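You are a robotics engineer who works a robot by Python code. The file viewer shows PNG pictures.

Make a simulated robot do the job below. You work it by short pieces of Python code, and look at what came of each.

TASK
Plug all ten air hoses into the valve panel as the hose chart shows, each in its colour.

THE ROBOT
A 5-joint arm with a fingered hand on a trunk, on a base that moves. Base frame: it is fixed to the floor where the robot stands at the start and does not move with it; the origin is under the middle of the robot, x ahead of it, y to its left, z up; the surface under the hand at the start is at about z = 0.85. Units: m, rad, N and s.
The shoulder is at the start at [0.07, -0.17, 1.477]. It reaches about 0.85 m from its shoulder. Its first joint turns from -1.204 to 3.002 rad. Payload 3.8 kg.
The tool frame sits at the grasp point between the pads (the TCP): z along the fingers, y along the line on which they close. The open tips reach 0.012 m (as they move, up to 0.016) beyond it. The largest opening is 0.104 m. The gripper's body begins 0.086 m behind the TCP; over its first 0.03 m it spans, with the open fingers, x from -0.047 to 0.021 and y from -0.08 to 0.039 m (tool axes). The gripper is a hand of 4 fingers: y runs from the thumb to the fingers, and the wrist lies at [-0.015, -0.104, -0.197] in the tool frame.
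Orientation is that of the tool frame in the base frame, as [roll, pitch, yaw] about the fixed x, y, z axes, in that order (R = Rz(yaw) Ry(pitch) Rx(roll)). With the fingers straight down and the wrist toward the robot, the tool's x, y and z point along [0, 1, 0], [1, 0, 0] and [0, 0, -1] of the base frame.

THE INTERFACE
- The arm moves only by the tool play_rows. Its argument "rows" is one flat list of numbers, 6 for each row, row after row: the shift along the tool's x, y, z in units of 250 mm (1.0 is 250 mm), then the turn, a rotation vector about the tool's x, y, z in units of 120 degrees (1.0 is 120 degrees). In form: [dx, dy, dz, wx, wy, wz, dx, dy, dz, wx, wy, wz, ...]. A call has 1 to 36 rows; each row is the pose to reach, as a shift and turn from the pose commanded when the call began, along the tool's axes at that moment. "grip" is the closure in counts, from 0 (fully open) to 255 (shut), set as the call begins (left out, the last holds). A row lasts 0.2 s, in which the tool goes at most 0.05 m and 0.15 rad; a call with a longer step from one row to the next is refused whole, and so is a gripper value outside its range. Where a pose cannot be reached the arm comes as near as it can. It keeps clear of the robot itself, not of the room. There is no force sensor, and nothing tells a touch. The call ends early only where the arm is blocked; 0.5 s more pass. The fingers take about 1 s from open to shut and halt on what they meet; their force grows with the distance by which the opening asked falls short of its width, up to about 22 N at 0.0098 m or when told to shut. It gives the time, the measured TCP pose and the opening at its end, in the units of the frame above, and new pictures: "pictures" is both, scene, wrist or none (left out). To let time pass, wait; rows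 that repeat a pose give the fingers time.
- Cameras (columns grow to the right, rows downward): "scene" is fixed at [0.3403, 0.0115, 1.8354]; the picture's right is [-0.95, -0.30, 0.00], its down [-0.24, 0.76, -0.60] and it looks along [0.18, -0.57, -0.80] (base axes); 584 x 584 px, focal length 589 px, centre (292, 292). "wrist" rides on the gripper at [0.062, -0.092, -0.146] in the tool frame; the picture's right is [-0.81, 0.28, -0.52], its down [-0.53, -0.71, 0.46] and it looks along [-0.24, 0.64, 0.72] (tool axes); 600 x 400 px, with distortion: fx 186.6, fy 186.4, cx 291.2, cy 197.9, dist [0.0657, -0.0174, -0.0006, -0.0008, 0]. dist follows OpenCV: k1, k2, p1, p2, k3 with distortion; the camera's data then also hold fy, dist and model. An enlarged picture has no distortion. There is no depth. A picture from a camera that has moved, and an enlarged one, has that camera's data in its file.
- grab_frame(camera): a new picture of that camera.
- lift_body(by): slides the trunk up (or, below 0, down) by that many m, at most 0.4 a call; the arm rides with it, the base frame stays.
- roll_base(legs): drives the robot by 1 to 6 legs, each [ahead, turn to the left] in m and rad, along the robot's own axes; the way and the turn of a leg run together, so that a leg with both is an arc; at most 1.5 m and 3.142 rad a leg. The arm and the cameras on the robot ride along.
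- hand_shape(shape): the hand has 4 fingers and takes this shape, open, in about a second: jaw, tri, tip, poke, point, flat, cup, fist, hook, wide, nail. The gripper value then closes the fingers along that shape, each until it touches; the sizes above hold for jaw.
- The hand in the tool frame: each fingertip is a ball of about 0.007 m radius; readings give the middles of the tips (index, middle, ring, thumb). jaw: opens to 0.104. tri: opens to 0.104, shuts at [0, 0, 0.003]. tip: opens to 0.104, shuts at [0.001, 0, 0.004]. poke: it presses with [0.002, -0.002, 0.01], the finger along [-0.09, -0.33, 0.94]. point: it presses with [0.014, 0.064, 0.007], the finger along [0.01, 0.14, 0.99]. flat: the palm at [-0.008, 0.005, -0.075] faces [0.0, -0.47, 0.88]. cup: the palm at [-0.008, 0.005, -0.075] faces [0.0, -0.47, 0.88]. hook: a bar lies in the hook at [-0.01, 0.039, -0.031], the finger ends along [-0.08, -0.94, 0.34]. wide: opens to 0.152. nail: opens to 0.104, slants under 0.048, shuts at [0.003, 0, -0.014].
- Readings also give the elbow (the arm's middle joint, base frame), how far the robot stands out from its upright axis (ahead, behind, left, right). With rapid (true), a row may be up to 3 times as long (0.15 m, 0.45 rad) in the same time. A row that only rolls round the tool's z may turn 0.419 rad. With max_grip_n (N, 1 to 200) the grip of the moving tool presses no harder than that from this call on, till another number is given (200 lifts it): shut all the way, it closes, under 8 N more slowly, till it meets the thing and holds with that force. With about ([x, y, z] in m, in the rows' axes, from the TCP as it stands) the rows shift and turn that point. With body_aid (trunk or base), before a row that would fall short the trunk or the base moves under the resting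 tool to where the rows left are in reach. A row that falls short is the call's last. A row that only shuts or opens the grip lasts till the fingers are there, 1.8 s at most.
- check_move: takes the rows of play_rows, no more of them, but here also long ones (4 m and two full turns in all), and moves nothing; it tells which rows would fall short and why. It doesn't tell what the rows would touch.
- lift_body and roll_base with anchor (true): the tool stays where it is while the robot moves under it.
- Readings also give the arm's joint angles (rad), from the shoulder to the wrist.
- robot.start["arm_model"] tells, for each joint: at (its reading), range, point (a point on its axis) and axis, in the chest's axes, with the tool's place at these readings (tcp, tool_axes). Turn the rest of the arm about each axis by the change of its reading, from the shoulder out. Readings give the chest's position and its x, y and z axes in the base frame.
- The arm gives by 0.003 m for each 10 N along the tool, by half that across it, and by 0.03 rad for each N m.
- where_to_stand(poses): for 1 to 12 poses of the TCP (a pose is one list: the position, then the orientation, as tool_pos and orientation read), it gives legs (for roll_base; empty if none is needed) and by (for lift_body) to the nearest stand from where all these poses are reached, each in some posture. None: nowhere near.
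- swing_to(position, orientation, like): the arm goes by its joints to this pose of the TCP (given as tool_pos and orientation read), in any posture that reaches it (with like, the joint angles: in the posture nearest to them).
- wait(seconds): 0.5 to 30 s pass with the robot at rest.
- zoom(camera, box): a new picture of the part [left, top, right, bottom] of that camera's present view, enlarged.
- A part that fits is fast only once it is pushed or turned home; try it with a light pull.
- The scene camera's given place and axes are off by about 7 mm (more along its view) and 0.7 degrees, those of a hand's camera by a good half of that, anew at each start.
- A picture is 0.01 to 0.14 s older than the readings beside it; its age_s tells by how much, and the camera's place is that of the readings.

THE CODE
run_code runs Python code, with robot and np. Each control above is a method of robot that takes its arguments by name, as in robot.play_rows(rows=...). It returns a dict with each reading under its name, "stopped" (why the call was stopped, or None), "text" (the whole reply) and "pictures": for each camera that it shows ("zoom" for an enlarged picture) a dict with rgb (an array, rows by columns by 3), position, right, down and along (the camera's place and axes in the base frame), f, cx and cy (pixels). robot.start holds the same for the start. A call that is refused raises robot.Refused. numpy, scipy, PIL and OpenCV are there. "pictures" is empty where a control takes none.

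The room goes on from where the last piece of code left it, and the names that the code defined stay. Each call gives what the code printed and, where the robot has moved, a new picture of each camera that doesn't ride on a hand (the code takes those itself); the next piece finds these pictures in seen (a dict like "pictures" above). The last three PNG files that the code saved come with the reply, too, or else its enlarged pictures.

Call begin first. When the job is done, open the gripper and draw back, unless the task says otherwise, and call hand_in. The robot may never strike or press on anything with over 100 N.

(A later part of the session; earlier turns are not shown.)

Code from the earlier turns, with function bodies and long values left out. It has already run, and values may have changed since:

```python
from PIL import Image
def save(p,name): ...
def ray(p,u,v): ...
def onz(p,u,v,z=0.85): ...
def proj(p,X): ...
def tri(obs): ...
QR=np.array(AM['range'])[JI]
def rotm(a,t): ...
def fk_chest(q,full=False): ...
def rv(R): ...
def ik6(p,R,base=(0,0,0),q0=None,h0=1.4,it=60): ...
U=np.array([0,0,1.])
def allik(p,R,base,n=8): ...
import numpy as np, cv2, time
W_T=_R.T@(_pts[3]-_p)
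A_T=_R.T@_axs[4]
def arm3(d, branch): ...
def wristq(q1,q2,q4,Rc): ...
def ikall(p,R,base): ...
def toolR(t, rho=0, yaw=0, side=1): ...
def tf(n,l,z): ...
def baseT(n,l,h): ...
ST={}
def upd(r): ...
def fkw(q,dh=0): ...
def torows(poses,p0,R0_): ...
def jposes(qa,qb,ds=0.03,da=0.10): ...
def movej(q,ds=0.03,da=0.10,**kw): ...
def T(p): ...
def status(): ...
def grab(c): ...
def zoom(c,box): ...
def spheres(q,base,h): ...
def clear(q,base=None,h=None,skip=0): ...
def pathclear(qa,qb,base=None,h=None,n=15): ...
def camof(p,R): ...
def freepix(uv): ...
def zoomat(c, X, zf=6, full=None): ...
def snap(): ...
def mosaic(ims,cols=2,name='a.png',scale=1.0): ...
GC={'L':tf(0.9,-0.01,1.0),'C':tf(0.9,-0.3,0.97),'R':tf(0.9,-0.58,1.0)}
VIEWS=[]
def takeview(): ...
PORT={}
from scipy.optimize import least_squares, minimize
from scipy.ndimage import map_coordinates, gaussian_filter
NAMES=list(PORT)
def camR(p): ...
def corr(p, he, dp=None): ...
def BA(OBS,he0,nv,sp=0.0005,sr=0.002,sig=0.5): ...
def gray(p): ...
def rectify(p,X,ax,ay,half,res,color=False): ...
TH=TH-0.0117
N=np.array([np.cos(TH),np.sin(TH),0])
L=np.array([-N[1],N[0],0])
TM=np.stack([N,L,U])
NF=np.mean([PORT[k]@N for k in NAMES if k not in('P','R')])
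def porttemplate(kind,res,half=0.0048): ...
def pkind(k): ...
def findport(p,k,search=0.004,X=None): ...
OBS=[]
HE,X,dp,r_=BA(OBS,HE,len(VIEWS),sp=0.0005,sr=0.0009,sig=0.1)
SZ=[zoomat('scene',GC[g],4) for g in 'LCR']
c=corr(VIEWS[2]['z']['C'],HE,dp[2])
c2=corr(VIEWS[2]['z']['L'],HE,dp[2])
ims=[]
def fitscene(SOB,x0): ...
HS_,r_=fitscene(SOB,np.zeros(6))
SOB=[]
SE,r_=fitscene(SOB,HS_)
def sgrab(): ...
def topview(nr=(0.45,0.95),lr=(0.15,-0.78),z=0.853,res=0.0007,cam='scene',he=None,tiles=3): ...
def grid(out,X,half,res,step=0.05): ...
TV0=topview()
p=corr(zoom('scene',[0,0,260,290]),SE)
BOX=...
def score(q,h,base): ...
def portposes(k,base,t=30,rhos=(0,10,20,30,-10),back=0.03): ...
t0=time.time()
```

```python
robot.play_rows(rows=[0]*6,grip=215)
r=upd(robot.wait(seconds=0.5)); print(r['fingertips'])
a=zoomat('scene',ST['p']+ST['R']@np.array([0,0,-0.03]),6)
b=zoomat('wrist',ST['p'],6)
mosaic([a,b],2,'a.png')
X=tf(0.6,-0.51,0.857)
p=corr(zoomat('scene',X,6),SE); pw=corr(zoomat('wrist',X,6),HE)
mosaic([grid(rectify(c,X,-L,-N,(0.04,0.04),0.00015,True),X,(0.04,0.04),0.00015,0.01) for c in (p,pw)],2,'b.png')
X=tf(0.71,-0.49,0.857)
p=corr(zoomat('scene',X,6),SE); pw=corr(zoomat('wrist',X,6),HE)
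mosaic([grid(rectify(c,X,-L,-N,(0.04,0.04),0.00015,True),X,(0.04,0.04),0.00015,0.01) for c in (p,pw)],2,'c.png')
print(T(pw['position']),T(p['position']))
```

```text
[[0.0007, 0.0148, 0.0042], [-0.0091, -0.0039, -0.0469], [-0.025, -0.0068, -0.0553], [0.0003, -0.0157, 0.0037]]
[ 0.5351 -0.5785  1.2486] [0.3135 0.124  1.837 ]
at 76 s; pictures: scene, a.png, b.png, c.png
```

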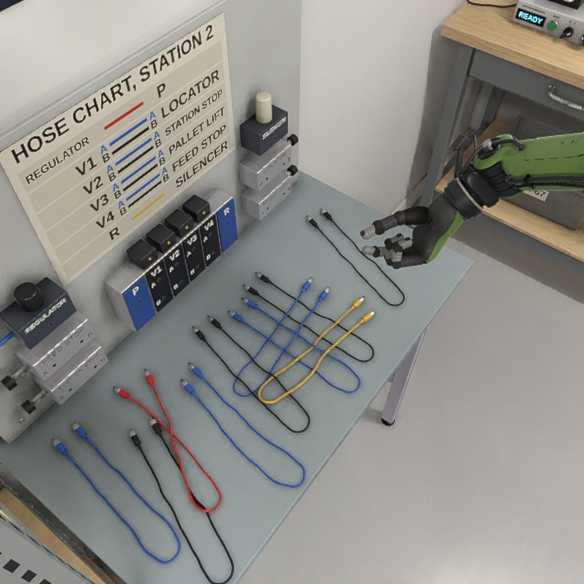

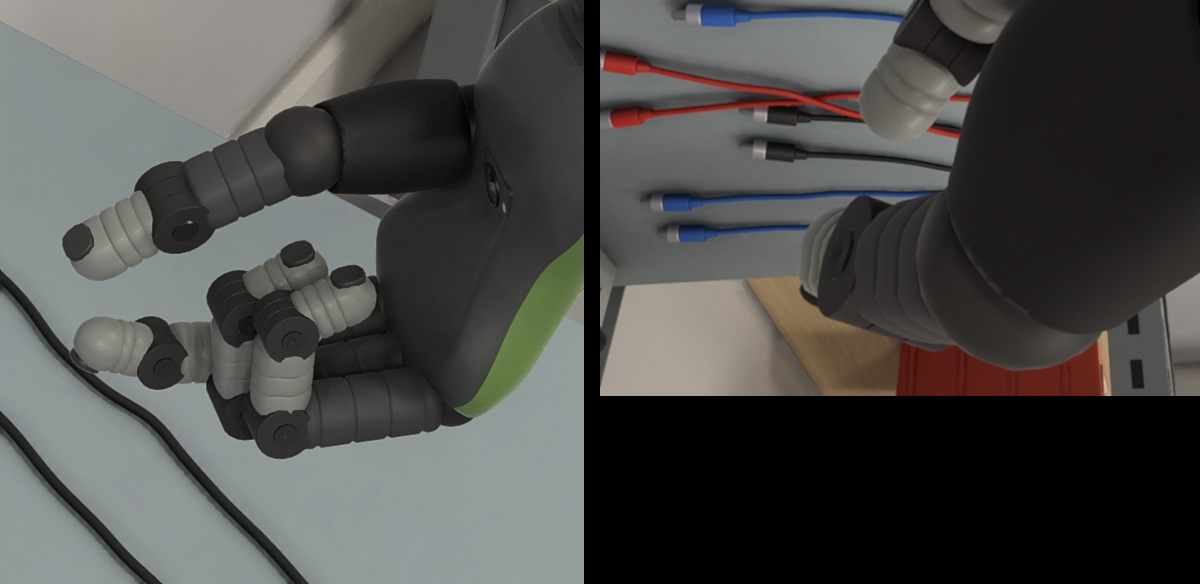

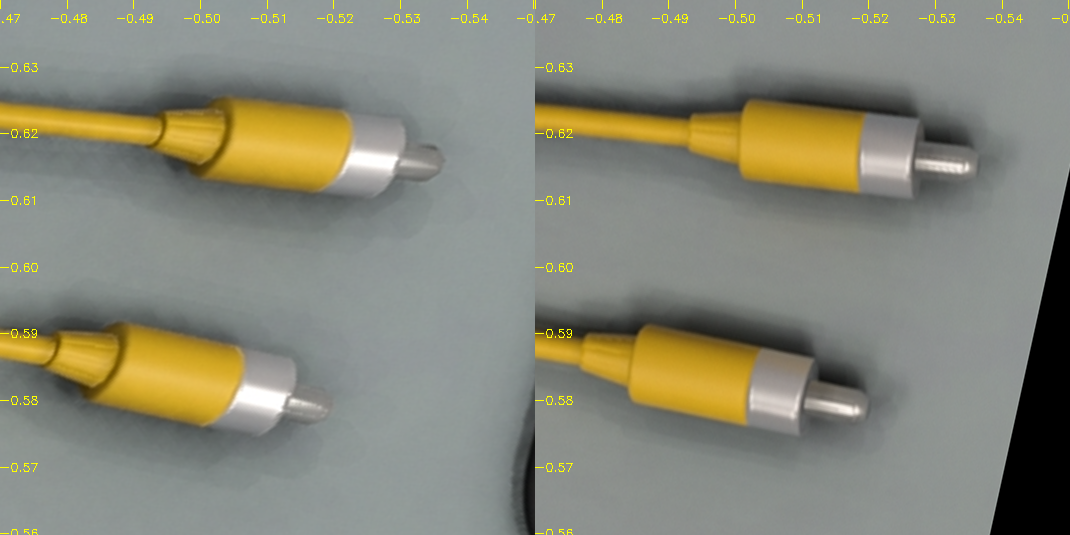

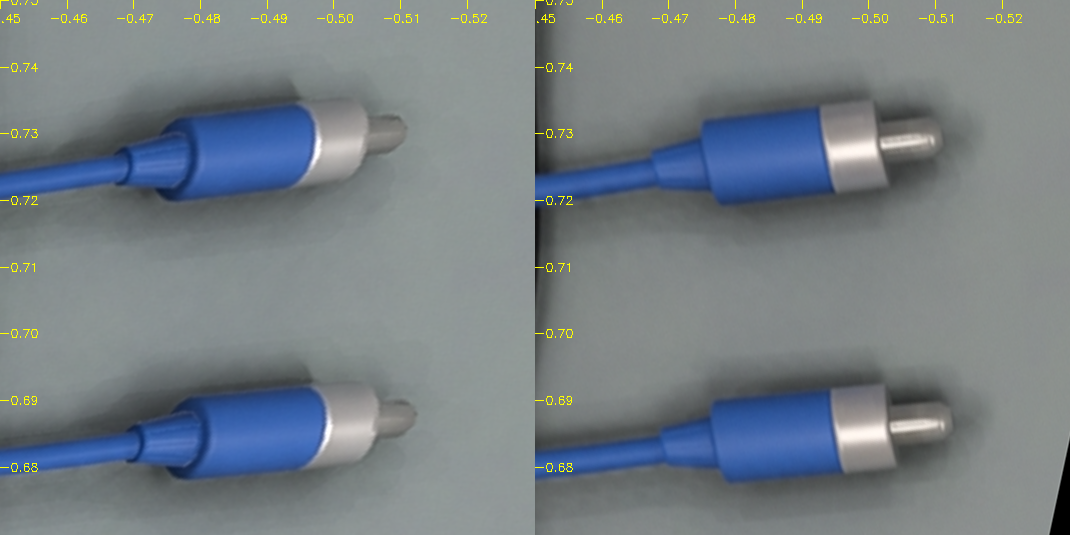

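```python
S=sgrab(); print('foot',T(onz(S,388,424,0)))
LOOK=[]
for q in ([-0.925,2.056,1.408,1.06,1.75],[-0.6,1.0,1.9,0.3,1.0]):
    q=np.array(q); c=pathclear(ST['q'],q); print(c, T(fkw(q)[0]))
    if c>0.05:
        r=movej(q); status(); LOOK.append(corr(grab('wrist'),HE)); print(r['stands out'])
mosaic([cv2.resize(p['rgb'],None,fx=1.5,fy=1.5,interpolation=cv2.INTER_CUBIC) for p in LOOK],1,'a.png')
X=np.array([0,0,0.2]); Image.fromarray(grid(rectify(LOOK[0],X,-L,-N,(0.5,0.5),0.002,True),X,(0.5,0.5),0.002,0.1)).save('b.png')
```

```text
foot [ 0.532  -0.7196  0.    ]
0.2512607403485526 [ 0.4993 -0.2276  1.1833]
tcp(T) [ 0.4982 -0.229   1.1847] q [-0.929  2.056  1.407  1.058  1.744] h 1.480 base(T) [ 0.0011 -0.0001] hd 20.3 w 0.0147
[0.475, 0.272, 0.309, 0.599]
0.2375760398624571 [ 0.4811 -0.1174  1.1101]
tcp(T) [ 0.4801 -0.1164  1.1078] q [-0.599  1.007  1.901  0.3    1.005] h 1.477 base(T) [-0.0004 -0.0004] hd 20.3 w 0.0147
[0.439, 0.272, 0.309, 0.531]
at 87 s; pictures: scene, a.png, b.png
```

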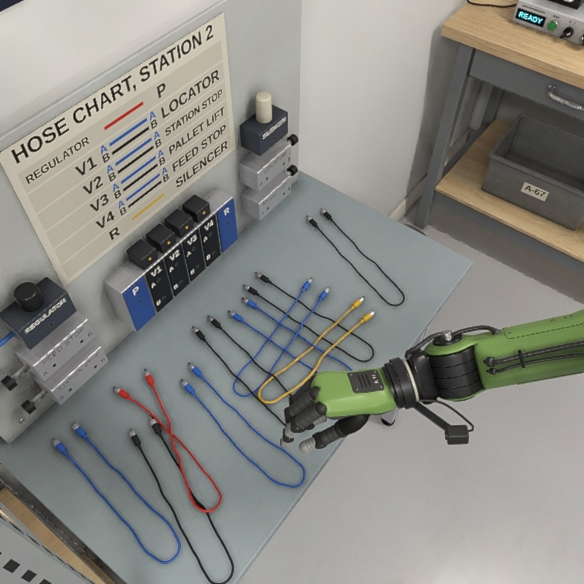

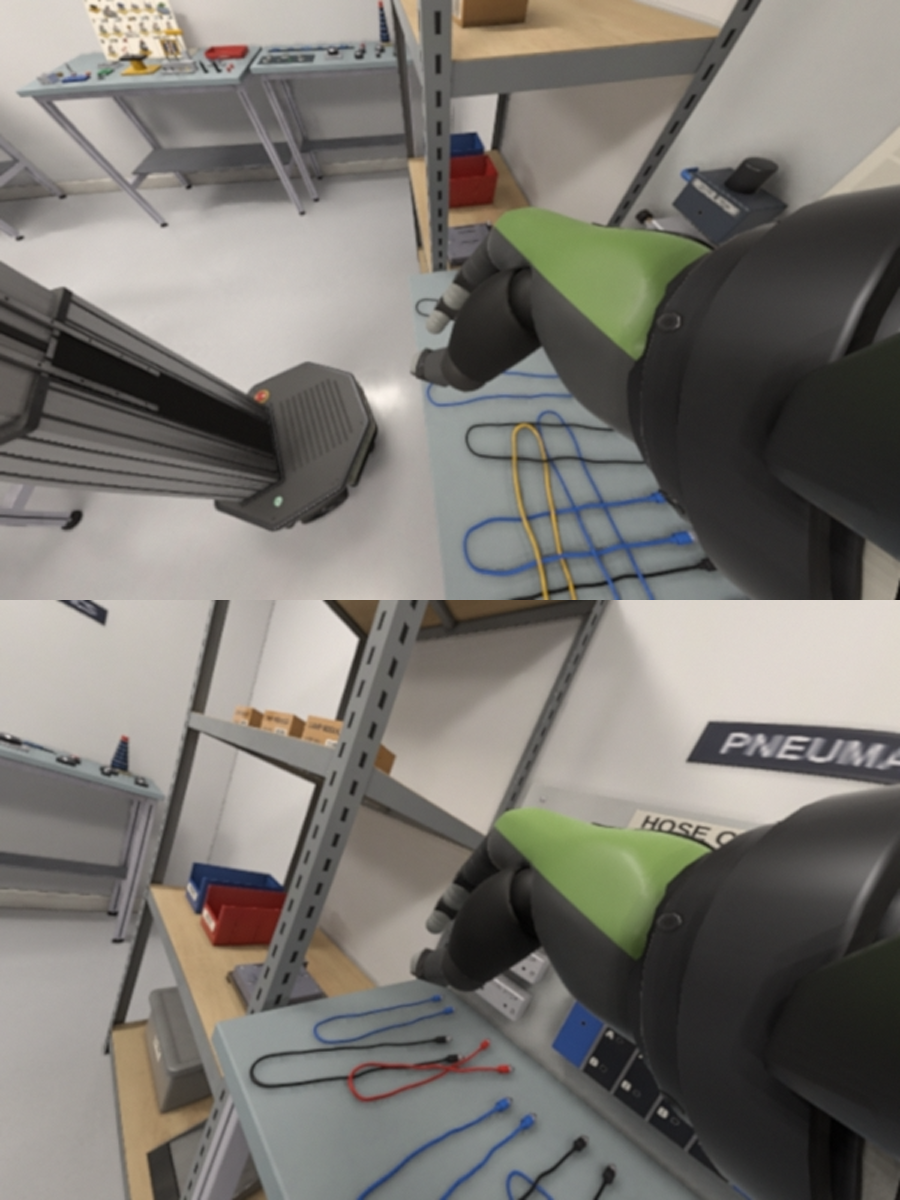

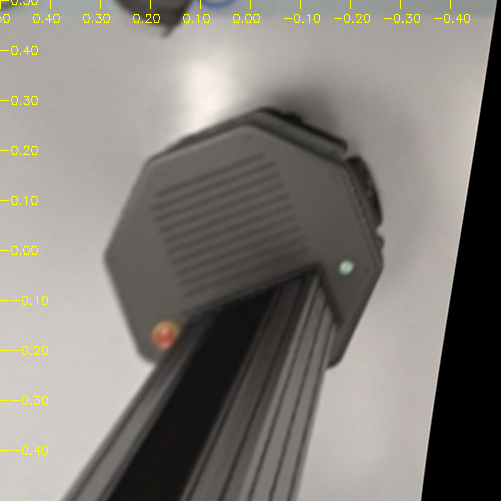

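```python
print('caster',T(onz(LOOK[0],75/1.5,525/1.5,0.0)),'bench foot',T(onz(S,421,231,0)))
print('rack upright',T(onz(LOOK[1],200/1.5,(1195-600)/1.5,0.3)),[T(onz(LOOK[1],112/1.5,(1027-600)/1.5,z)) for z in (0.1,0.15)])
lib4=r'''
RB,RR,RN=0.00625,0.0060,0.0027
def plugedges(F,c,o,smin=-0.03):
    # model edge points (and a second point along the outward normal) as seen from o
    v=o-F; a=v@c; w=v-a*c; D=np.linalg.norm(w); w/=D; s=np.cross(c,w)
    P=[];Q=[];G=[]
    def sil(r,ss,g):
        for sg in (1,-1):
            d=w*(r/D)+sg*s*np.sqrt(1-(r/D)**2)
            for x in ss:
                if x>=smin: P.append(F+x*c+r*d);Q.append(d);G.append(g)
    sil(RB,np.linspace(-0.0245,-0.0095,11),0); sil(RR,np.linspace(-0.007,-0.001,5),1)
    hid=max(0,-a/D*np.sqrt(RR**2-RN**2))
    sil(RN,np.linspace(min(hid+0.0008,0.006),0.007,5),2)
    def arc(x,r,angs,sg,g):
        if x<smin: return
        for t in angs:
            d=w*np.cos(t)+s*np.sin(t); tan=-w*np.sin(t)+s*np.cos(t)
            p=F+x*c+r*d; nn=np.cross(tan,p-o); nn/=np.linalg.norm(nn)
            if nn@c*sg<0: nn=-nn
            P.append(p);Q.append(nn);G.append(g)
    A=np.linspace(-1.2,1.2,13)
    arc(-0.008,RB,A,1,3)
    arc(0,RR,A,1,4)
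    Af=np.array([-1.25,-1.05,-0.85,0.85,1.05,1.25])
    if a>0: arc(-0.026,RB,A,-1,5)
    else: arc(-0.026,RB,np.pi+Af,-1,5); 
    vn=v/np.linalg.norm(v); cp=c-(c@vn)*vn; cp/=np.linalg.norm(cp)
    for t in np.linspace(-1,1,7):
        d=cp*np.cos(t)+s*np.sin(t); P.append(F+TIPC*c+RN*d);Q.append(d);G.append(6)
    return np.array(P),np.array(Q),np.array(G)
TIPC=0.0065
def prep(p,sig):
    key='_g%.1f'%sig
    if key not in p:
        I=cv2.GaussianBlur(np.sqrt(p['rgb'].astype(np.float32)+8)*16,(0,0),sig)
        p[key]=(cv2.Sobel(I,cv2.CV_32F,1,0)/8,cv2.Sobel(I,cv2.CV_32F,0,1)/8)
    return p[key]
def edgepix(p,F,c,smin=-0.03):
    P,Q,G=plugedges(F,c,p['position'],smin)
    uv=proj(p,P); n=proj(p,P+1e-4*Q)-uv; n/=np.linalg.norm(n,axis=1)[:,None]
    return uv,n,G
def gradat(p,uv,n,sig):
    gx,gy=prep(p,sig); u=uv[...,0].astype(np.float32); v=uv[...,1].astype(np.float32)
    if u.ndim==1: u=u[None];v=v[None];n=n[None]
    g=cv2.remap(gx,u,v,cv2.INTER_LINEAR)*n[...,0:1]+cv2.remap(gy,u,v,cv2.INTER_LINEAR)*n[...,1:2]
    return np.linalg.norm(g,axis=-1)
def pxmm(p,F): return p['f']*0.001/((F-p['position'])@p['along'])
def coarse(p,F,c,rad=0.008,angs=np.radians(np.arange(-18,19,3)),smin=-0.03,axis=U):
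    k=pxmm(p,F); best=(-1,)
    g=np.arange(-rad,rad+1e-9,0.0005); dx,dy=[a.ravel() for a in np.meshgrid(g,g)]
    e1=np.cross(axis,c); e1/=np.linalg.norm(e1); e2=np.cross(e1,axis)
    D=dx[:,None]*e1+dy[:,None]*e2; duv=proj(p,F+D)-proj(p,F)
    for a in angs:
        cc=rotm(axis,a)@c; F0=F+(cc-c)*0.013
        uv,n,G=edgepix(p,F0,cc,smin)
        s=np.sqrt(gradat(p,uv[None]+duv[:,None],np.broadcast_to(n,(len(D),)+n.shape),round(max(1,0.3*k),1))).mean(1)
        i=s.argmax()
        if s[i]>best[0]: best=(s[i],F0+D[i],cc)
    return best[1],best[2],best[0]
def refine(pics,mk,x0,prior=None,smin=-0.03,ranges=(1.0,0.7,0.5,0.4),sig=0.15):
    # mk(x)->(F,c) for each picture (list) ; ranges in mm
    x=np.array(x0,float)
    for rg in ranges:
        tg=[]
        for p,(F,c) in zip(pics,mk(x)):
            k=pxmm(p,F); uv,n,G=edgepix(p,F,c,p.get('smin',smin)); t=np.linspace(-rg*k,rg*k,25)
            g=gradat(p,uv[:,None]+t[None,:,None]*n[:,None],np.broadcast_to(n[:,None],(len(n),25,2)),1.0)
            i=g.argmax(1); ok=(i>0)&(i<24); i=np.clip(i,1,23); r=np.arange(len(i))
            a,b,d=g[r,i-1],g[r,i],g[r,i+1]; off=t[i]+0.5*(a-d)/np.minimum(a-2*b+d,-1e-6)*(t[1]-t[0])*ok
            wt=np.clip(b/6,0,1)*ok
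            if 'mask' in p:
                m=p['mask']; wt=wt*(m[np.clip(uv[:,1].astype(int),0,m.shape[0]-1),np.clip(uv[:,0].astype(int),0,m.shape[1]-1)]>0)
            tg.append((uv+off[:,None]*n,n,wt,k,G))
        def res(x,raw=False):
            out=[]
            for p,(F,c),(q,n,wt,k,G) in zip(pics,mk(x),tg):
                uv=proj(p,plugedges(F,c,p['position'],p.get('smin',smin))[0])
                if len(uv)!=len(q):
                    uv=np.vstack([uv[:min(len(uv),len(q))-7],q[min(len(uv),len(q))-7:-7],uv[-7:]])
                out.append(((uv-q)*n).sum(1)/k*wt/sig)
            if raw: return out
            if prior is not None: out.append(prior(x))
            return np.concatenate(out)
        s=least_squares(res,x,loss='soft_l1',x_scale='jac',diff_step=None); x=s.x
    rr=res(x,True)
    return x,dict(rms=[float(np.sqrt((r**2).sum()/max((t[2]**2).sum(),1e-6))*sig) for r,t in zip(rr,tg)],used=[float(t[2].mean()) for t in tg],tg=tg,rr=rr,J=s.jac)
def overlay(p,F,c,smin=-0.03,size=None,sc=1,extra=()):
    uv,n,G=edgepix(p,F,c,smin); im=cv2.resize(p['rgb'],None,fx=sc,fy=sc,interpolation=cv2.INTER_CUBIC)
    f=lambda q:tuple(int(round(a*16)) for a in ((q+0.5)*sc-0.5))
    for q in uv: cv2.circle(im,f(q),12,(0,255,0),-1,cv2.LINE_AA,4)
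    for X in extra: cv2.circle(im,f(proj(p,X)[0]),24,(255,0,255),-1,cv2.LINE_AA,4)
    if size:
        u,v=(proj(p,F-0.008*c)[0]*sc).astype(int); im=np.pad(im,((size,size),(size,size),(0,0)))
        u=np.clip(u,0,im.shape[1]-2*size); v=np.clip(v,0,im.shape[0]-2*size)
        im=im[v+size//2:v+size+size//2,u+size//2:u+size+size//2]
    return im
ZP=0.8563
def dirT(yaw,pitch=0): return np.cos(pitch)*(np.cos(yaw)*N+np.sin(yaw)*L)+np.sin(pitch)*U
def yawof(c): return np.arctan2(c@L,c@N)
def fittable(pics,n,l,yaw,rad=0.008,da=18):
    # n,l: middle of the coloured body
    c=dirT(np.radians(yaw)); F=tf(n,l,ZP)+0.017*c
    F,c,sc=coarse(pics[0],F,c,rad,np.radians(np.arange(-da,da+1,3)))
    mk=lambda x:[(tf(x[0],x[1],ZP),dirT(x[2]))]*len(pics)
    x,info=refine(pics,mk,[F@N,F@L,yawof(c)])
    F,c=mk(x)[0]; return F,c,info
'''
exec(lib4)
PL=dict(B1a=(0.86,0.053,-3),B1b=(0.855,0.012,-3),K1a=(0.765,-0.035,-20),K1b=(0.755,-0.072,-20),R1a=(0.85,-0.083,3),R1b=(0.833,-0.135,-27),B2a=(0.76,-0.165,-8),B2b=(0.775,-0.2,-8),K2a=(0.823,-0.263,-12),K2b=(0.818,-0.302,-10),B3a=(0.793,-0.34,0),B3b=(0.792,-0.381,0),K3a=(0.81,-0.408,0),K3b=(0.81,-0.448,0),K4a=(0.823,-0.64,-20),K4b=(0.81,-0.68,-20),B4a=(0.727,-0.485,-83),B4b=(0.685,-0.486,-85),Y1a=(0.618,-0.511,-98),Y1b=(0.584,-0.495,-101))
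ims=[]; f=grab('scene')
for k,(n,l,y) in PL.items():
    p=corr(zoomat('scene',tf(n,l,ZP),6,f),SE)
    F,c,info=fittable([p],n,l,y); G=F-0.017*c
    PL[k]=(G@N,G@L,np.degrees(yawof(c))); print(k,np.round(PL[k],4),np.round(info['rms'],2),np.round(info['used'],2))
    ims.append(overlay(p,F,c,size=240,sc=1.5))
mosaic(ims,5,'a.png')
```

```text
caster [-0.8386 -0.124   0.    ] bench foot [ 0.8766 -1.5425  0.    ]
rack upright [0.6061 0.2384 0.3   ] [array([0.55  , 1.0392, 0.1   ]), array([0.5399, 0.9804, 0.15  ])]
B1a [ 0.8548  0.0541 -6.645 ] [0.17] [0.71]
B1b [ 0.8508  0.0143 -6.6734] [0.15] [0.67]
K1a [  0.7632  -0.0336 -20.3872] [0.15] [0.66]
K1b [  0.7499  -0.0715 -18.1087] [0.16] [0.74]
R1a [ 0.8455 -0.0829  4.9486] [0.15] [0.63]
R1b [  0.8284  -0.1325 -22.8932] [0.18] [0.64]
B2a [  0.7575  -0.1628 -11.5155] [0.16] [0.67]
B2b [ 0.7707 -0.1984 -7.7548] [0.18] [0.72]
K2a [  0.8206  -0.2613 -14.2666] [0.15] [0.62]
K2b [  0.8141  -0.3001 -10.1439] [0.17] [0.62]
B3a [ 0.7889 -0.3372 -2.0239] [0.16] [0.69]
B3b [ 0.7878 -0.3795 -0.761 ] [0.15] [0.67]
K3a [ 0.807  -0.4063 -1.8248] [0.16] [0.67]
K3b [ 0.8075 -0.4464 -1.8644] [0.15] [0.62]
K4a [  0.8204  -0.6381 -20.1018] [0.2] [0.58]
K4b [  0.8077  -0.6759 -19.8467] [0.19] [0.61]
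B4a [  0.7278  -0.4847 -83.9801] [0.15] [0.63]
B4b [  0.6858  -0.4862 -85.4507] [0.14] [0.63]
Y1a [  0.6184  -0.5099 -93.976 ] [0.21] [0.53]
Y1b [  0.584   -0.4937 -98.8161] [0.21] [0.57]
at 87 s; pictures: a.png
```

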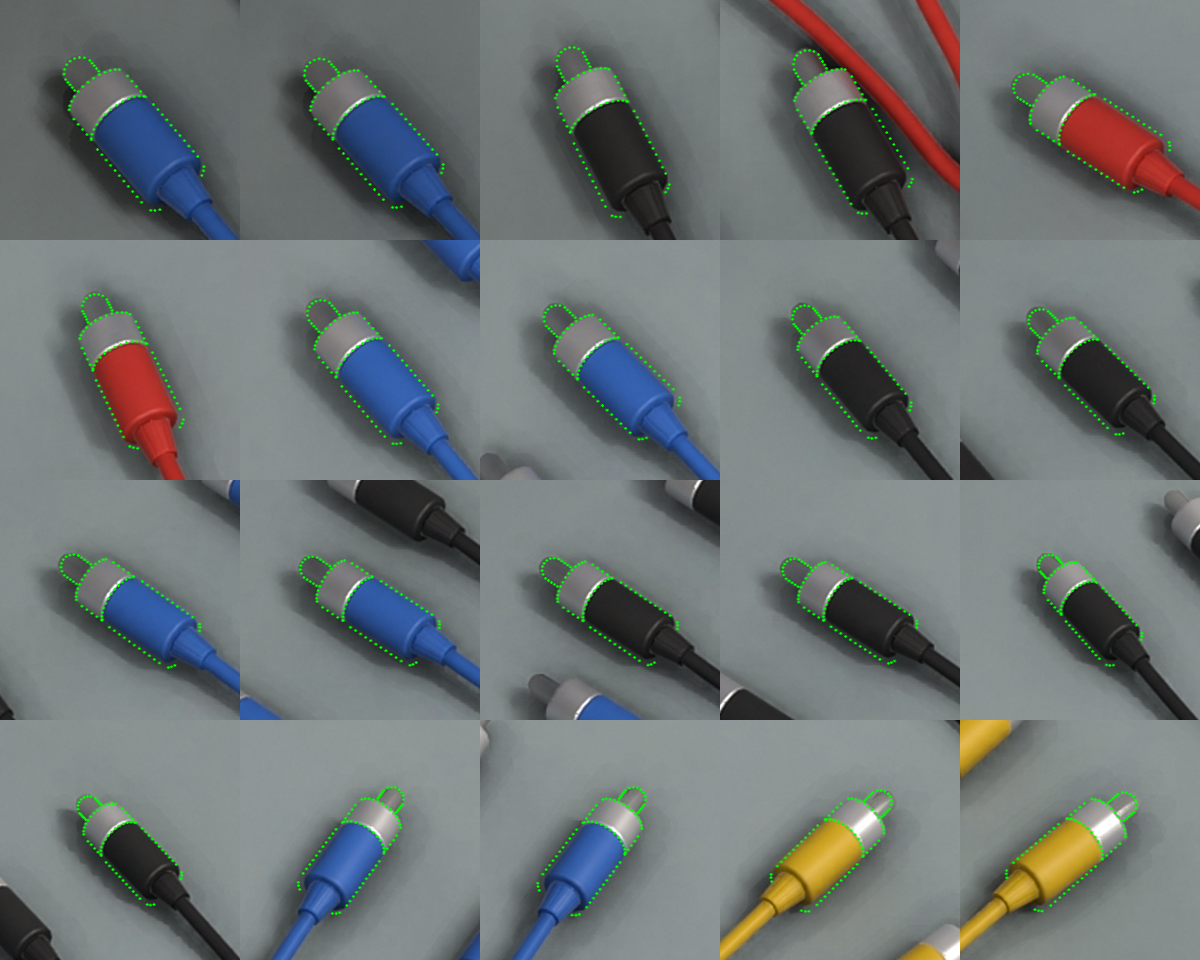

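```python
lib5=r'''
BOX['rack']=([0.50,0.15,0],[1.1,1.3,2.0])
TT=np.radians(30)
def okq(q,h,base,mc=0.012):
    m,c=score(q,h,base)
    return m>0.1 and c>mc and 0.95<h<1.475 and q[2]>0.35 and abs(q[3])<1.85
def pickiks(n,l,yaw,base,t=TT,side=1,rho=0):
    return [(q,h) for q,h in ikall(tf(n,l,ZP+0.003),toolR(t,rho,np.radians(yaw),side),base) if okq(q,h,base)]
def portiks(k,base,t=TT,rhos=(10,20,0,30,-10,40)):
    out=[]
    for rho in rhos:
        R=toolR(t,np.radians(rho))
        a=[(q,h) for q,h in ikall(PORT[k]-0.015*N,R,base) if okq(q,h,base)]
        b=[(q,h) for q,h in ikall(PORT[k]-0.05*N,R,base) if okq(q,h,base)]
        for q,h in a:
            if any(np.abs(q-q2).max()<0.6 for q2,h2 in b): out.append((rho,q,h))
    return out
'''
exec(lib5)
t0=time.time()
for nb in (0.12,0.2):
  print('nb',nb)
  print('    ',' '.join('%5.2f'%x for x in np.arange(-0.6,0.41,0.05)))
  for hd in range(0,76,10):
    s=''
    for lb in np.arange(-0.6,0.41,0.05):
        b=baseT(nb,lb,np.radians(hd))
        s+=' '+''.join([('a' if pickiks(*PL['K4a'],b) else '.'),('b' if pickiks(*PL['K4b'],b) else '.'),('P' if portiks('PLB',b) else '.'),('V' if portiks('V3B',b) else '.')])+' '
    print('%4d'%hd,s)
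print(time.time()-t0)
```

```text
nb 0.12
     -0.60 -0.55 -0.50 -0.45 -0.40 -0.35 -0.30 -0.25 -0.20 -0.15 -0.10 -0.05  0.00  0.05  0.10  0.15  0.20  0.25  0.30  0.35  0.40
   0  ....  ....  ....  ....  ....  ....  ....  ....  ....  ....  ....  ....  ....  ....  ....  ....  ....  ....  ....  ....  .... 
  10  ....  ....  ....  ....  ....  ....  ....  ....  ....  ....  ....  ....  ....  ....  ....  ....  ....  ....  ....  ....  .... 
  20  ....  ....  ....  ....  ....  ....  ....  ....  ....  .b..  .b..  ....  ....  ....  ....  ....  ....  ....  ....  ....  .... 
  30  ....  ....  ....  ....  ....  ....  ab..  ab..  ab..  ab..  a...  ....  ....  ....  ....  ....  ....  ....  ....  ....  .... 
  40  ....  ....  ....  .b..  ab..  ab..  ab..  ab..  a...  ....  ....  ....  ....  ....  ....  ....  ....  ....  ....  ....  .... 
  50  ....  ....  ab..  ab..  ab..  ab..  ....  ....  ....  ....  ....  ....  ....  ....  ....  ....  ....  ....  ....  ....  .... 
  60  ab..  ab..  ab..  a...  ....  ....  ....  ....  ....  ....  ....  ....  ....  ....  ....  ....  ....  ....  ....  ....  .... 
  70  ....  ....  ....  ....  ....  ....  ....  ....  ....  ....  ....  ....  ....  ....  ....  ....  ....  ....  ....  ....  .... 
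nb 0.2
     -0.60 -0.55 -0.50 -0.45 -0.40 -0.35 -0.30 -0.25 -0.20 -0.15 -0.10 -0.05  0.00  0.05  0.10  0.15  0.20  0.25  0.30  0.35  0.40
   0  ....  ....  ....  ....  ....  ....  ....  ....  ....  ....  ....  ....  ....  ....  ....  ....  ....  ....  ....  ....  .... 
  10  ....  ....  ....  ....  ....  ....  ....  ....  ....  .b..  .b..  ab..  ab..  ....  ....  ....  ....  ....  ....  ....  .... 
  20  ....  ....  ....  ....  ....  ....  ....  .b..  ab..  ab..  ab..  ab..  ....  .b..  ....  ....  ....  ....  ....  ....  .... 
  30  ....  ....  ....  ....  ....  .b..  ab..  ab..  ab..  ab..  a...  ....  ....  ....  ....  ....  ....  ....  ....  ....  .... 
  40  ....  ....  ....  .b..  ab..  ab..  ab..  ab..  a...  ....  ....  ....  ....  ....  ....  ....  ....  ....  ....  ....  .... 
  50  ....  ....  a...  a...  a...  ....  ....  ....  ....  ....  ....  ....  ....  ....  ....  ....  ....  ....  ....  ....  .... 
  60  ....  ....  ....  ....  ....  ....  ....  ....  ....  ....  ....  ....  ....  ....  ....  ....  ....  ....  ....  ....  .... 
  70  ....  ....  ....  ....  ....  ....  ....  ....  ....  ....  ....  ....  ....  ....  ....  ....  ....  ....  ....  ....  .... 
6.845659971237183
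at 87 s; pictures: none, as the robot has not moved
```

```python
TT=np.radians(35)
t0=time.time()
LB=np.arange(-0.5,0.51,0.05)
for nb in (0.2,):
  print('    ',' '.join('%6.2f'%x for x in LB))
  for hd in range(0,66,10):
    s=''
    for lb in LB:
        b=baseT(nb,lb,np.radians(hd))
        s+=' '+''.join([('a' if pickiks(*PL['K4a'],b,TT) else '.'),('b' if pickiks(*PL['K4b'],b,TT) else '.')]+[(k[0] if portiks(k,b,TT) else '.') for k in ('PLB','V3B','LOB','SIL')])
    print('%4d'%hd,s)
  for hd in range(0,66,10):
    s=''
    for lb in LB:
        b=baseT(nb,lb,np.radians(hd))
        s+=' '+''.join([('a' if pickiks(0.76,-0.16,0,b,TT) else '.'),('b' if pickiks(0.76,-0.03,-10,b,TT) else '.')]+[(k[0] if portiks(k,b,TT) else '.') for k in ('STA','FDA','REG','V1A')])
    print('%4d'%hd,s)
print(time.time()-t0)
```

```text
-0.50  -0.45  -0.40  -0.35  -0.30  -0.25  -0.20  -0.15  -0.10  -0.05  -0.00   0.05   0.10   0.15   0.20   0.25   0.30   0.35   0.40   0.45   0.50
   0  ...... ...... ...... ..P.L. ...... ..P.L. ...... ..P.L. ..P... ....LS ..P.LS ...V.S ...... ...V.. ...V.. ...... ...V.. ...... ...... ...... ......
  10  ..P... ...... ..P..S ..P.L. ..P... ..P.L. ..P.L. .bPVLS .bP.L. abPVLS abP.LS abPVLS ...V.S ...V.. ...V.. ...V.. ...V.. ...V.. ...... ...... ......
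  20  ..P.L. ..P... ..P.LS ..P.L. ..PVL. .bP.LS abPVLS abPVLS abPVLS abPVLS a.PVLS ...VLS a..VLS ...V.. ...V.. ...V.. ...V.. ...... ...... ...... ......
  30  ..P.L. ..P... ..P.LS .bPVL. abP.L. abPVLS abPVL. abPVL. abPVL. ..PVLS ...VLS ...VLS ...V.S ...V.. ...V.. ...V.. ...... ...... ...... ...... ......
  40  ..P.L. ..P... abP.L. abPVLS abPVL. abPV.. abPV.. a.PV.. ..PV.. ..PV.. ...V.. ...V.. ...V.S ...V.. ...V.. ...... ...... ...... ...... ...... ......
  50  ..PVL. ..PV.. ..PVL. ...V.. ...V.. ...V.. ...V.. ...V.. ...V.. ..P.LS ....LS ....LS ...... ...... ...V.. ...... ...... ...... ...... ...... ......
  60  ...... ...V.. ...... ...... ...V.. ...... ...... ...... ..P.L. ..P.LS ....LS .....S ...... ...... ...... ...... ...... ...... ...... ...... ......
   0  ...... ...... ...... ...... ...... ...... ...... ...... ...... ...... ...... ...... ...... ..S... ...... ..S..V a....V a.SF.V a....V a..... ......
  10  ...... ...... ...... ...... ...... ...... ...... ...... ...... .....V ...... .....V ..S..V .....V ..S..V a.SF.V a.S.RV a.SF.V a...RV a..... ......
  20  ...... ...... ...... ...... ...... ...... .....V ...... ...... .....V ...... .....V ..SF.V a.S..V a.SF.V a.SF.V a.SFRV a.S.RV a...R. ...... ......
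  30  ...... ...... ...... ...... ...... ...... .....V ...... .....V ..SF.V .....V ..SF.V a.SF.V a.S..V a.SFRV a.S.RV a.S.RV a..... a..... ...... ......
  40  ...... ...... ...... .....V ...... .....V .....V ...... ..S..V ..SF.V ..S..V a.SF.V ..SF.V ..S... ..S... ...... ...... ...... ...... ...... ......
  50  ...... ...... ...... .....V ...... ...... ..SF.V ..S... ..S..V ..SF.V ..S..V ..S... ..S... ...... ...... ...... ...... ...... ...... ...... ......
  60  ...... ...... ...... ...... ...... ...... ...... .....V ...... ..S... ...... ...... ...... ...... a..... ...... ...... ...... ...... ...... ......
12.50961971282959
at 87 s; pictures: none, as the robot has not moved
```

```python
b=baseT(0.2,-0.13,np.radians(22))
print(pickiks(*PL['K4a'],b,TT),pickiks(*PL['K4b'],b,TT))
for k in ('PLB','V3B'): print(k,[(r_,q.round(2),round(h,3)) for r_,q,h in portiks(k,b,TT)])
q=np.array([-0.95,1.2,1.7,0.3,1.0]); print(fkw(q)[0],pathclear(ST['q'],q))
r=movej(q); print(r['stands out'],r['tool_pos'])
q=np.array([-0.6,1.2,2.0,1.75,0.0]); p,R=fkw(q); print(p,R@A_T,camof(p,R)['position'],pathclear(ST['q'],q))
print(robot.check_move(rows=torows(jposes(ST['q'],q)[1:],*fkw(ST['q'])))['text'])
```

```text
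[(array([ 0.068 ,  0.8604,  1.1121, -1.22  ,  2.4352]), np.float64(1.3137526892893454))] [(array([ 0.0737,  0.8608,  0.9359, -1.0442,  2.428 ]), np.float64(1.3400771271312213))]
PLB [(0, array([ 0.14,  0.82,  0.96, -0.85,  2.15]), np.float64(1.4)), (-10, array([ 0.02,  0.99,  1.33, -1.18,  2.19]), np.float64(1.293))]
V3B [(20, array([ 0.21,  0.51,  1.54, -1.42,  2.23]), np.float64(1.38))]
[ 0.2692 -0.3856  0.9836] 0.14774631952728356
[0.312, 0.272, 0.309, 0.559] [0.2692, -0.3839, 0.9821]
[ 0.2194 -0.2086  1.3375] [-0.3038  0.7649  0.5681] [ 0.2276 -0.325   1.1959] 0.1477528640084124
every row is in reach
fingertips at the last pose, as now bent (base frame): [[0.209, -0.203, 1.347], [0.218, -0.254, 1.33], [0.227, -0.268, 1.338], [0.235, -0.205, 1.33]]
at 90 s; pictures: scene
```

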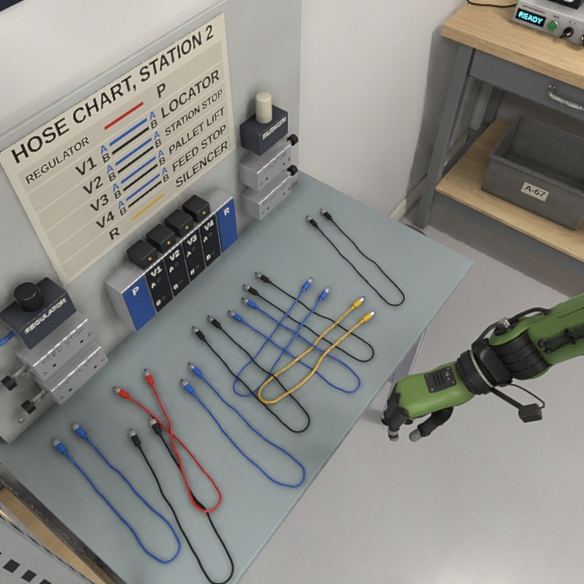

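```python
lib6=r'''
def wrap(a): return (a+np.pi)%(2*np.pi)-np.pi
def simlegs(b,legs):
    out=[tuple(b)]; x,y,t=b
    for d,a in legs:
        n=int(max(abs(d)/0.03,abs(a)/0.06))+1
        for i in range(n):
            x+=d/n*np.cos(t+a/n/2); y+=d/n*np.sin(t+a/n/2); t+=a/n; out.append((x,y,t))
    return out
def legsclear(legs,q=None,h=None):
    q=ST['q'] if q is None else q; h=ST['cp'][2] if h is None else h
    B=simlegs(ST['base'],legs)
    c=min(min(clear(q,b,h).values()) for b in B)
    nb=[np.array([b[0],b[1],0])@N for b in B]
    return c,min(nb),max(nb)
def planbase(tg):
    b=ST['base']; d=np.array([tg[0]-b[0],tg[1]-b[1]]); D=np.linalg.norm(d); a=np.arctan2(d[1],d[0]); opts=[]
    if D<0.01: opts.append([[0,wrap(tg[2]-b[2])]])
    for s in (1,-1):
        aa=a if s>0 else wrap(a+np.pi)
        opts.append([[0,wrap(aa-b[2])],[s*D,0],[0,wrap(tg[2]-aa)]])
    for ha in np.radians([-40,-20,0,20,40,60,80])+TH:
        for hb in np.radians([-40,-20,0,20,40,60,80])+TH:
            if abs(ha-hb)<0.3: continue
            s=np.linalg.solve(np.array([[np.cos(ha),np.cos(hb)],[np.sin(ha),np.sin(hb)]]),d)
            if s[0]<0 and abs(s).max()<0.6: opts.append([[0,wrap(ha-b[2])],[s[0],0],[0,wrap(hb-ha)],[s[1],0],[0,wrap(tg[2]-hb)]])
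    opts=[[[float(x),float(y)] for x,y in o if abs(x)>0.003 or abs(y)>0.01] for o in opts]
    opts.sort(key=lambda o:sum(abs(x)*2+abs(y) for x,y in o))
    for o in opts:
        c,n0,n1=legsclear(o)
        if c>0.06 and n0>-0.25 and n1<0.25: return o,c
    return None,None
def gobase(n,l,hd):
    tg=baseT(n,l,np.radians(hd)); legs,c=planbase(tg)
    print('legs',None if legs is None else np.round(legs,3).tolist(),c)
    assert legs is not None
    r=upd(robot.roll_base(legs=legs)); status(); return r
def lift(h):
    while abs(h-ST['cp'][2])>0.002:
        d=float(np.clip(h-ST['cp'][2],-0.39,0.39)); r=upd(robot.lift_body(by=d))
        if r.get('stopped') or abs(d)<0.39: return r
'''
exec(lib6)
QPARK=np.array([-0.35,0.95,1.75,-0.9,2.2]); print(T(fkw(QPARK)[0]),pathclear(ST['q'],QPARK))
movej(QPARK); status()
r=gobase(0.2,-0.13,22); print(r['text'])
print({k:v for k,v in r['pictures']['scene'].items() if k!='rgb'})
```

```text
[ 0.5982 -0.3284  1.051 ] 0.12663836531979228
tcp(T) [ 0.5991 -0.3262  1.0521] q [-0.344  0.948  1.758 -0.913  2.187] h 1.478 base(T) [ 0.0001 -0.0007] hd 20.3 w 0.0147
legs None None
Traceback (most recent call last):
  File "code22", line 46, in <module>
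    r=gobase(0.2,-0.13,22); print(r['text'])
AssertionError
at 94 s; pictures: scene
```

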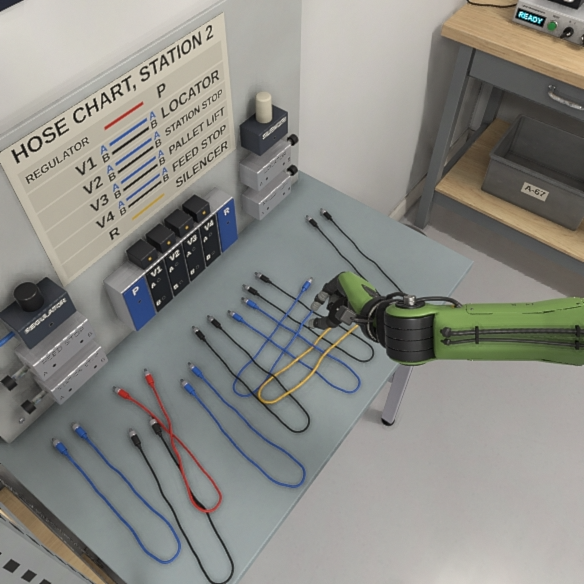

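```python
for q in ([-0.8,0.9,2.2,-1.2,2.2],[-0.7,0.9,2.3,-1.4,2.2],[-0.9,1.1,2.3,-1.2,2.2],[-0.85,0.8,2.35,-1.2,2.2]):
    p,R=fkw(np.array(q)); print(q,T(p),np.hypot(*p[:2]),pathclear(ST['q'],np.array(q)))
QPARK=np.array([-0.85,0.95,2.3,-1.25,2.2])
movej(QPARK); status()
r=gobase(0.2,-0.13,22); print(r['text'])
print({k:v for k,v in r['pictures']['scene'].items() if k!='rgb'})
```

```text
[-0.8, 0.9, 2.2, -1.2, 2.2] [ 0.3806 -0.2679  0.9982] 0.4654478268879781 0.14257239263061233
[-0.7, 0.9, 2.3, -1.4, 2.2] [ 0.4066 -0.2549  1.0384] 0.4799334032962022 0.17175692797807152
[-0.9, 1.1, 2.3, -1.2, 2.2] [ 0.3775 -0.2633  1.0283] 0.46025468951538645 0.16703518143422502
[-0.85, 0.8, 2.35, -1.2, 2.2] [ 0.3447 -0.2084  1.0159] 0.4028042676778729 0.14790374644512025
tcp(T) [ 0.3657 -0.2518  1.0186] q [-0.853  0.951  2.306 -1.25   2.203] h 1.478 base(T) [ 0.0003 -0.0009] hd 20.3 w 0.0147
legs [[-0.082, 0.0], [0.0, -0.698], [0.295, 0.0], [0.0, 0.733]] 0.15575273843001702
tcp(T) [ 0.5741 -0.373   1.0198] q [-0.852  0.948  2.306 -1.248  2.199] h 1.478 base(T) [ 0.2022 -0.1315] hd 21.8 w 0.0147
clock: 103.4
tool_pos: [0.4093, -0.5488, 1.0198]
orientation: [-2.988, -0.289, 0.269]
width: 0.0147
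shape: tip
fingertips: [[0.0007, 0.0148, 0.0042], [-0.0091, -0.0039, -0.0469], [-0.025, -0.0068, -0.0553], [0.0003, -0.0157, 0.0037]]
joint angles: [-0.852, 0.948, 0.0, 2.306, 0.0, -1.248, 2.199]
elbow: [0.1002, -0.6427, 1.3233]
trunk travel left (down, up): [-0.93, 0.01]
robot x, y, heading: [0.1444, -0.1949, 0.023]
stands out: [0.272, 0.272, 0.309, 0.526]
chest position: [0.1441, -0.1934, 1.4778]
chest axes: [[0.9996, 0.027, 0.0003], [-0.027, 0.9996, 0.0004], [-0.0003, -0.0004, 1.0]]
{'position': array([0.3403, 0.0115, 1.8354]), 'right': array([-0.9541, -0.2996,  0.    ]), 'down': array([-0.2401,  0.7648, -0.5979]), 'along': array([ 0.1791, -0.5704, -0.8016]), 'f': 588.6, 'cx': 292.0, 'cy': 292.0, 'age_s': 0.025}
at 103 s; pictures: scene
```

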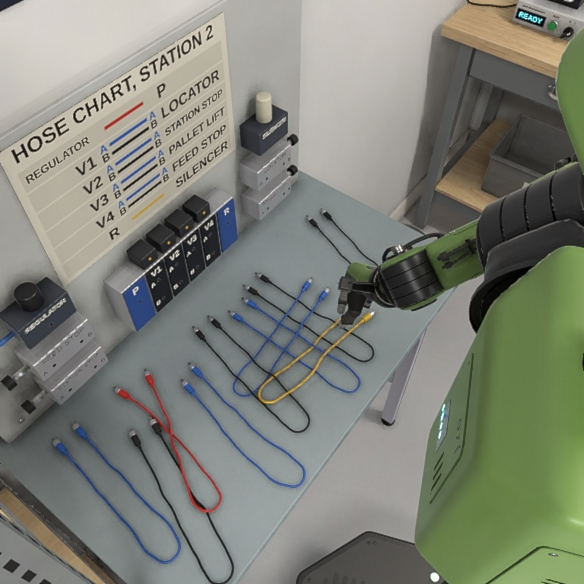

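```python
lib7=r'''
G_T=np.array([0.0005,0.0,0.004])
def jerr(q): return np.abs(ST['q']-q).max()
def movejs(q,tol=0.03,**kw):
    r=movej(q,**kw)
    if jerr(q)>tol:
        print('short by',(ST['q']-q).round(3)); print([l for l in r['text'].split('\n') if not any(l.startswith(k) for k in r.keys())])
    return r
def goto(q,h,mc=0.02,**kw):
    h0=ST['cp'][2]; q0=ST['q']
    for hm in ([max(h,h0)]+[min(1.48,max(h,h0)+d) for d in (0.04,0.08,0.15)]):
        c=min(min(min(clear(q0+(q-q0)*s,None,hm).values()) for s in np.linspace(0.1,0.9,17)),1)
        if c>mc:
            if hm>h0+0.002: lift(hm)
            movejs(q,**kw); assert jerr(q)<0.05
            lift(h); return
    raise Exception('no clear path %.3f'%c)
def wzoom(X,zf=6,f=None): return corr(zoomat('wrist',X,zf,f),HE)
def szoom(X,zf=6,f=None): return corr(zoomat('scene',X,zf,f),SE)
def nearest(sols): return min(sols,key=lambda s:np.abs(s[-2]-ST['q']).max())
def graspik(G,yaw,t,side=1,base=None,rho=0):
    R=toolR(t,rho,yaw,side); base=ST['base'] if base is None else base
    s=[(q,h) for q,h in ikall(G-R@G_T,R,base) if score(q,h,base)[0]>0.05 and score(q,h,base)[1]>0.0 and h>0.95]
    return nearest(s)
'''
exec(lib7)
n,l,y=PL['K4a']
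q,h=graspik(tf(n,l,0.8575),np.radians(y),TT); print(q,h)
goto(q,h+0.045,grip=200); status()
print(T(ST['p']+ST['R']@G_T))
pw=wzoom(tf(n,l,ZP)); ps=szoom(tf(n,l,ZP))
c=dirT(np.radians(y)); F=tf(n,l,ZP)+0.017*c
mosaic([overlay(pw,F,c),ps],2,'a.png'); save(grab('wrist'),'b.png')
```

```text
[ 0.0502  0.859   1.1378 -1.2317  2.4467] 1.3163108476463663
tcp(T) [ 0.8166 -0.6379  0.9047] q [ 0.049  0.857  1.134 -1.229  2.449] h 1.363 base(T) [ 0.2032 -0.131 ] hd 21.8 w 0.0201
[ 0.8191 -0.6388  0.9017]
at 109 s; pictures: scene, a.png, b.png
```

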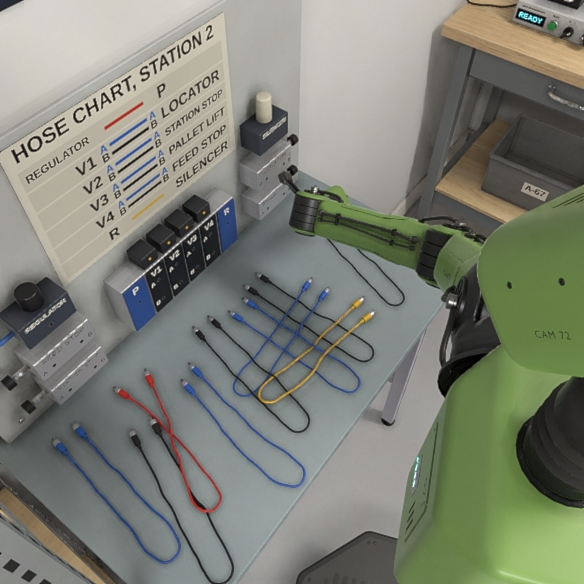

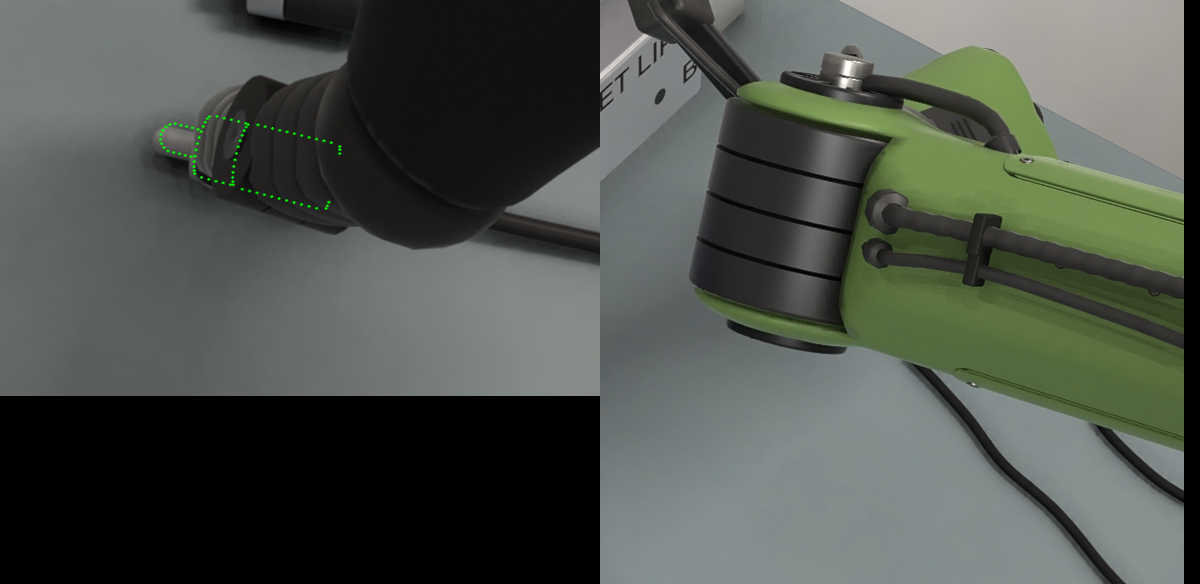

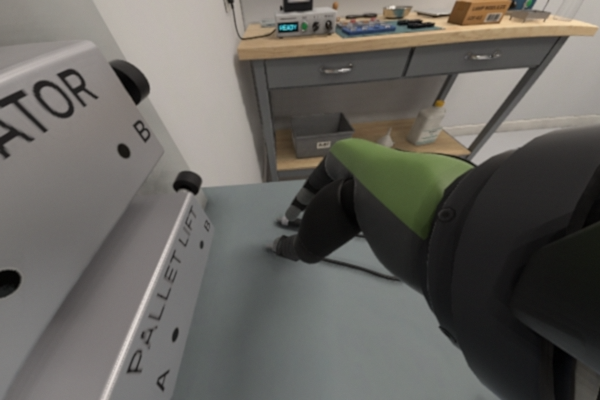

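```python
lift(h+0.10); status()
f=grab('wrist')
pw=wzoom(tf(n,l,ZP),6,f)
def locfix(keys,f=None,verbose=True):
    # shift of the true camera from the read one, found from free ports in view
    f=grab('wrist') if f is None else f; fc=corr(f,HE); obs=[]
    for k in keys:
        X=PORT[k]; uv=proj(fc,X)
        if (X-fc['position'])@fc['along']<0.03 or not freepix(uv)[0]: continue
        p=wzoom(X,6,f); o=findport(p,k,0.004)
        if o is not None and o[1]>0.55: obs.append((p,k,o[0])); 
        if verbose and o is not None: print(k,round(o[1],2),(T(o[3]-X)*1000).round(1))
    return obs
obs=locfix(['PLA','PLB','LOA','LOB'],f)
def fitfix(obs,sp=(0.002,0.002,0.0006),sr=(0.001,0.001,0.003),sig=0.3):
    def res(x): return np.concatenate([(proj(corr(p,np.zeros(6),x),PORT[k])[0]-uv)/sig for p,k,uv in obs]+[x[:3]/sp,x[3:]/sr])
    s=least_squares(res,np.zeros(6),x_scale=0.001); return s.x,s.fun[:2*len(obs)]*sig
x,r_=fitfix(obs); print(T(x[:3])*1000,x[3:]*1000,r_)
pw=corr(pw,np.zeros(6),x)
F,c,info=fittable([pw],n,l,y,0.004,6); print(T(F-0.017*c),np.degrees(yawof(c)),info['rms'],PL['K4a'])
o=pw['position']; v=o-F; wv=v-(v@c)*c; wv/=np.linalg.norm(wv); sv=np.cross(c,wv); print('view angle',np.degrees(np.arccos(v@c/np.linalg.norm(v))))
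im=rectify(pw,F-0.012*c,c,-sv,(0.025,0.01),0.00005,True)
for s in range(-36,13,2):
    u=int(500+(s+12)*20); cv2.line(im,(u,0),(u,10),(255,255,0),1); cv2.putText(im,str(s),(u-10,24),0,0.35,(255,255,0),1)
for s in range(-9,10,1):
    cv2.line(im,(0,200+20*s),(10,200+20*s),(255,255,0),1); cv2.putText(im,str(s),(12,204+20*s),0,0.35,(255,255,0),1)
Image.fromarray(im).save('a.png'); Image.fromarray(overlay(pw,F,c,sc=2)).save('b.png')
```

```text
tcp(T) [ 0.8189 -0.6395  0.9571] q [ 0.047  0.86   1.141 -1.234  2.449] h 1.413 base(T) [ 0.204  -0.1306] hd 21.8 w 0.0201
PLA 0.96 [-0.   0.1 -0.9]
PLB 0.97 [-0.   0.1 -0.6]
LOA 0.95 [-0.   0.1 -0.7]
LOB 0.95 [ 0.   0.1 -0.6]
[0.1211 0.0426 0.4972] [-0.365  -0.214  -1.9589] [-0.0957 -0.1553  0.0842  0.2176  0.0287  0.0856 -0.0167 -0.1465]
[ 0.8208 -0.6384  0.8563] -19.758953139295812 [0.14567235693884042] (np.float64(0.8203710194055537), np.float64(-0.6380924769986599), np.float64(-20.101785287320553))
view angle 101.6355034825287
at 111 s; pictures: scene, a.png, b.png
```

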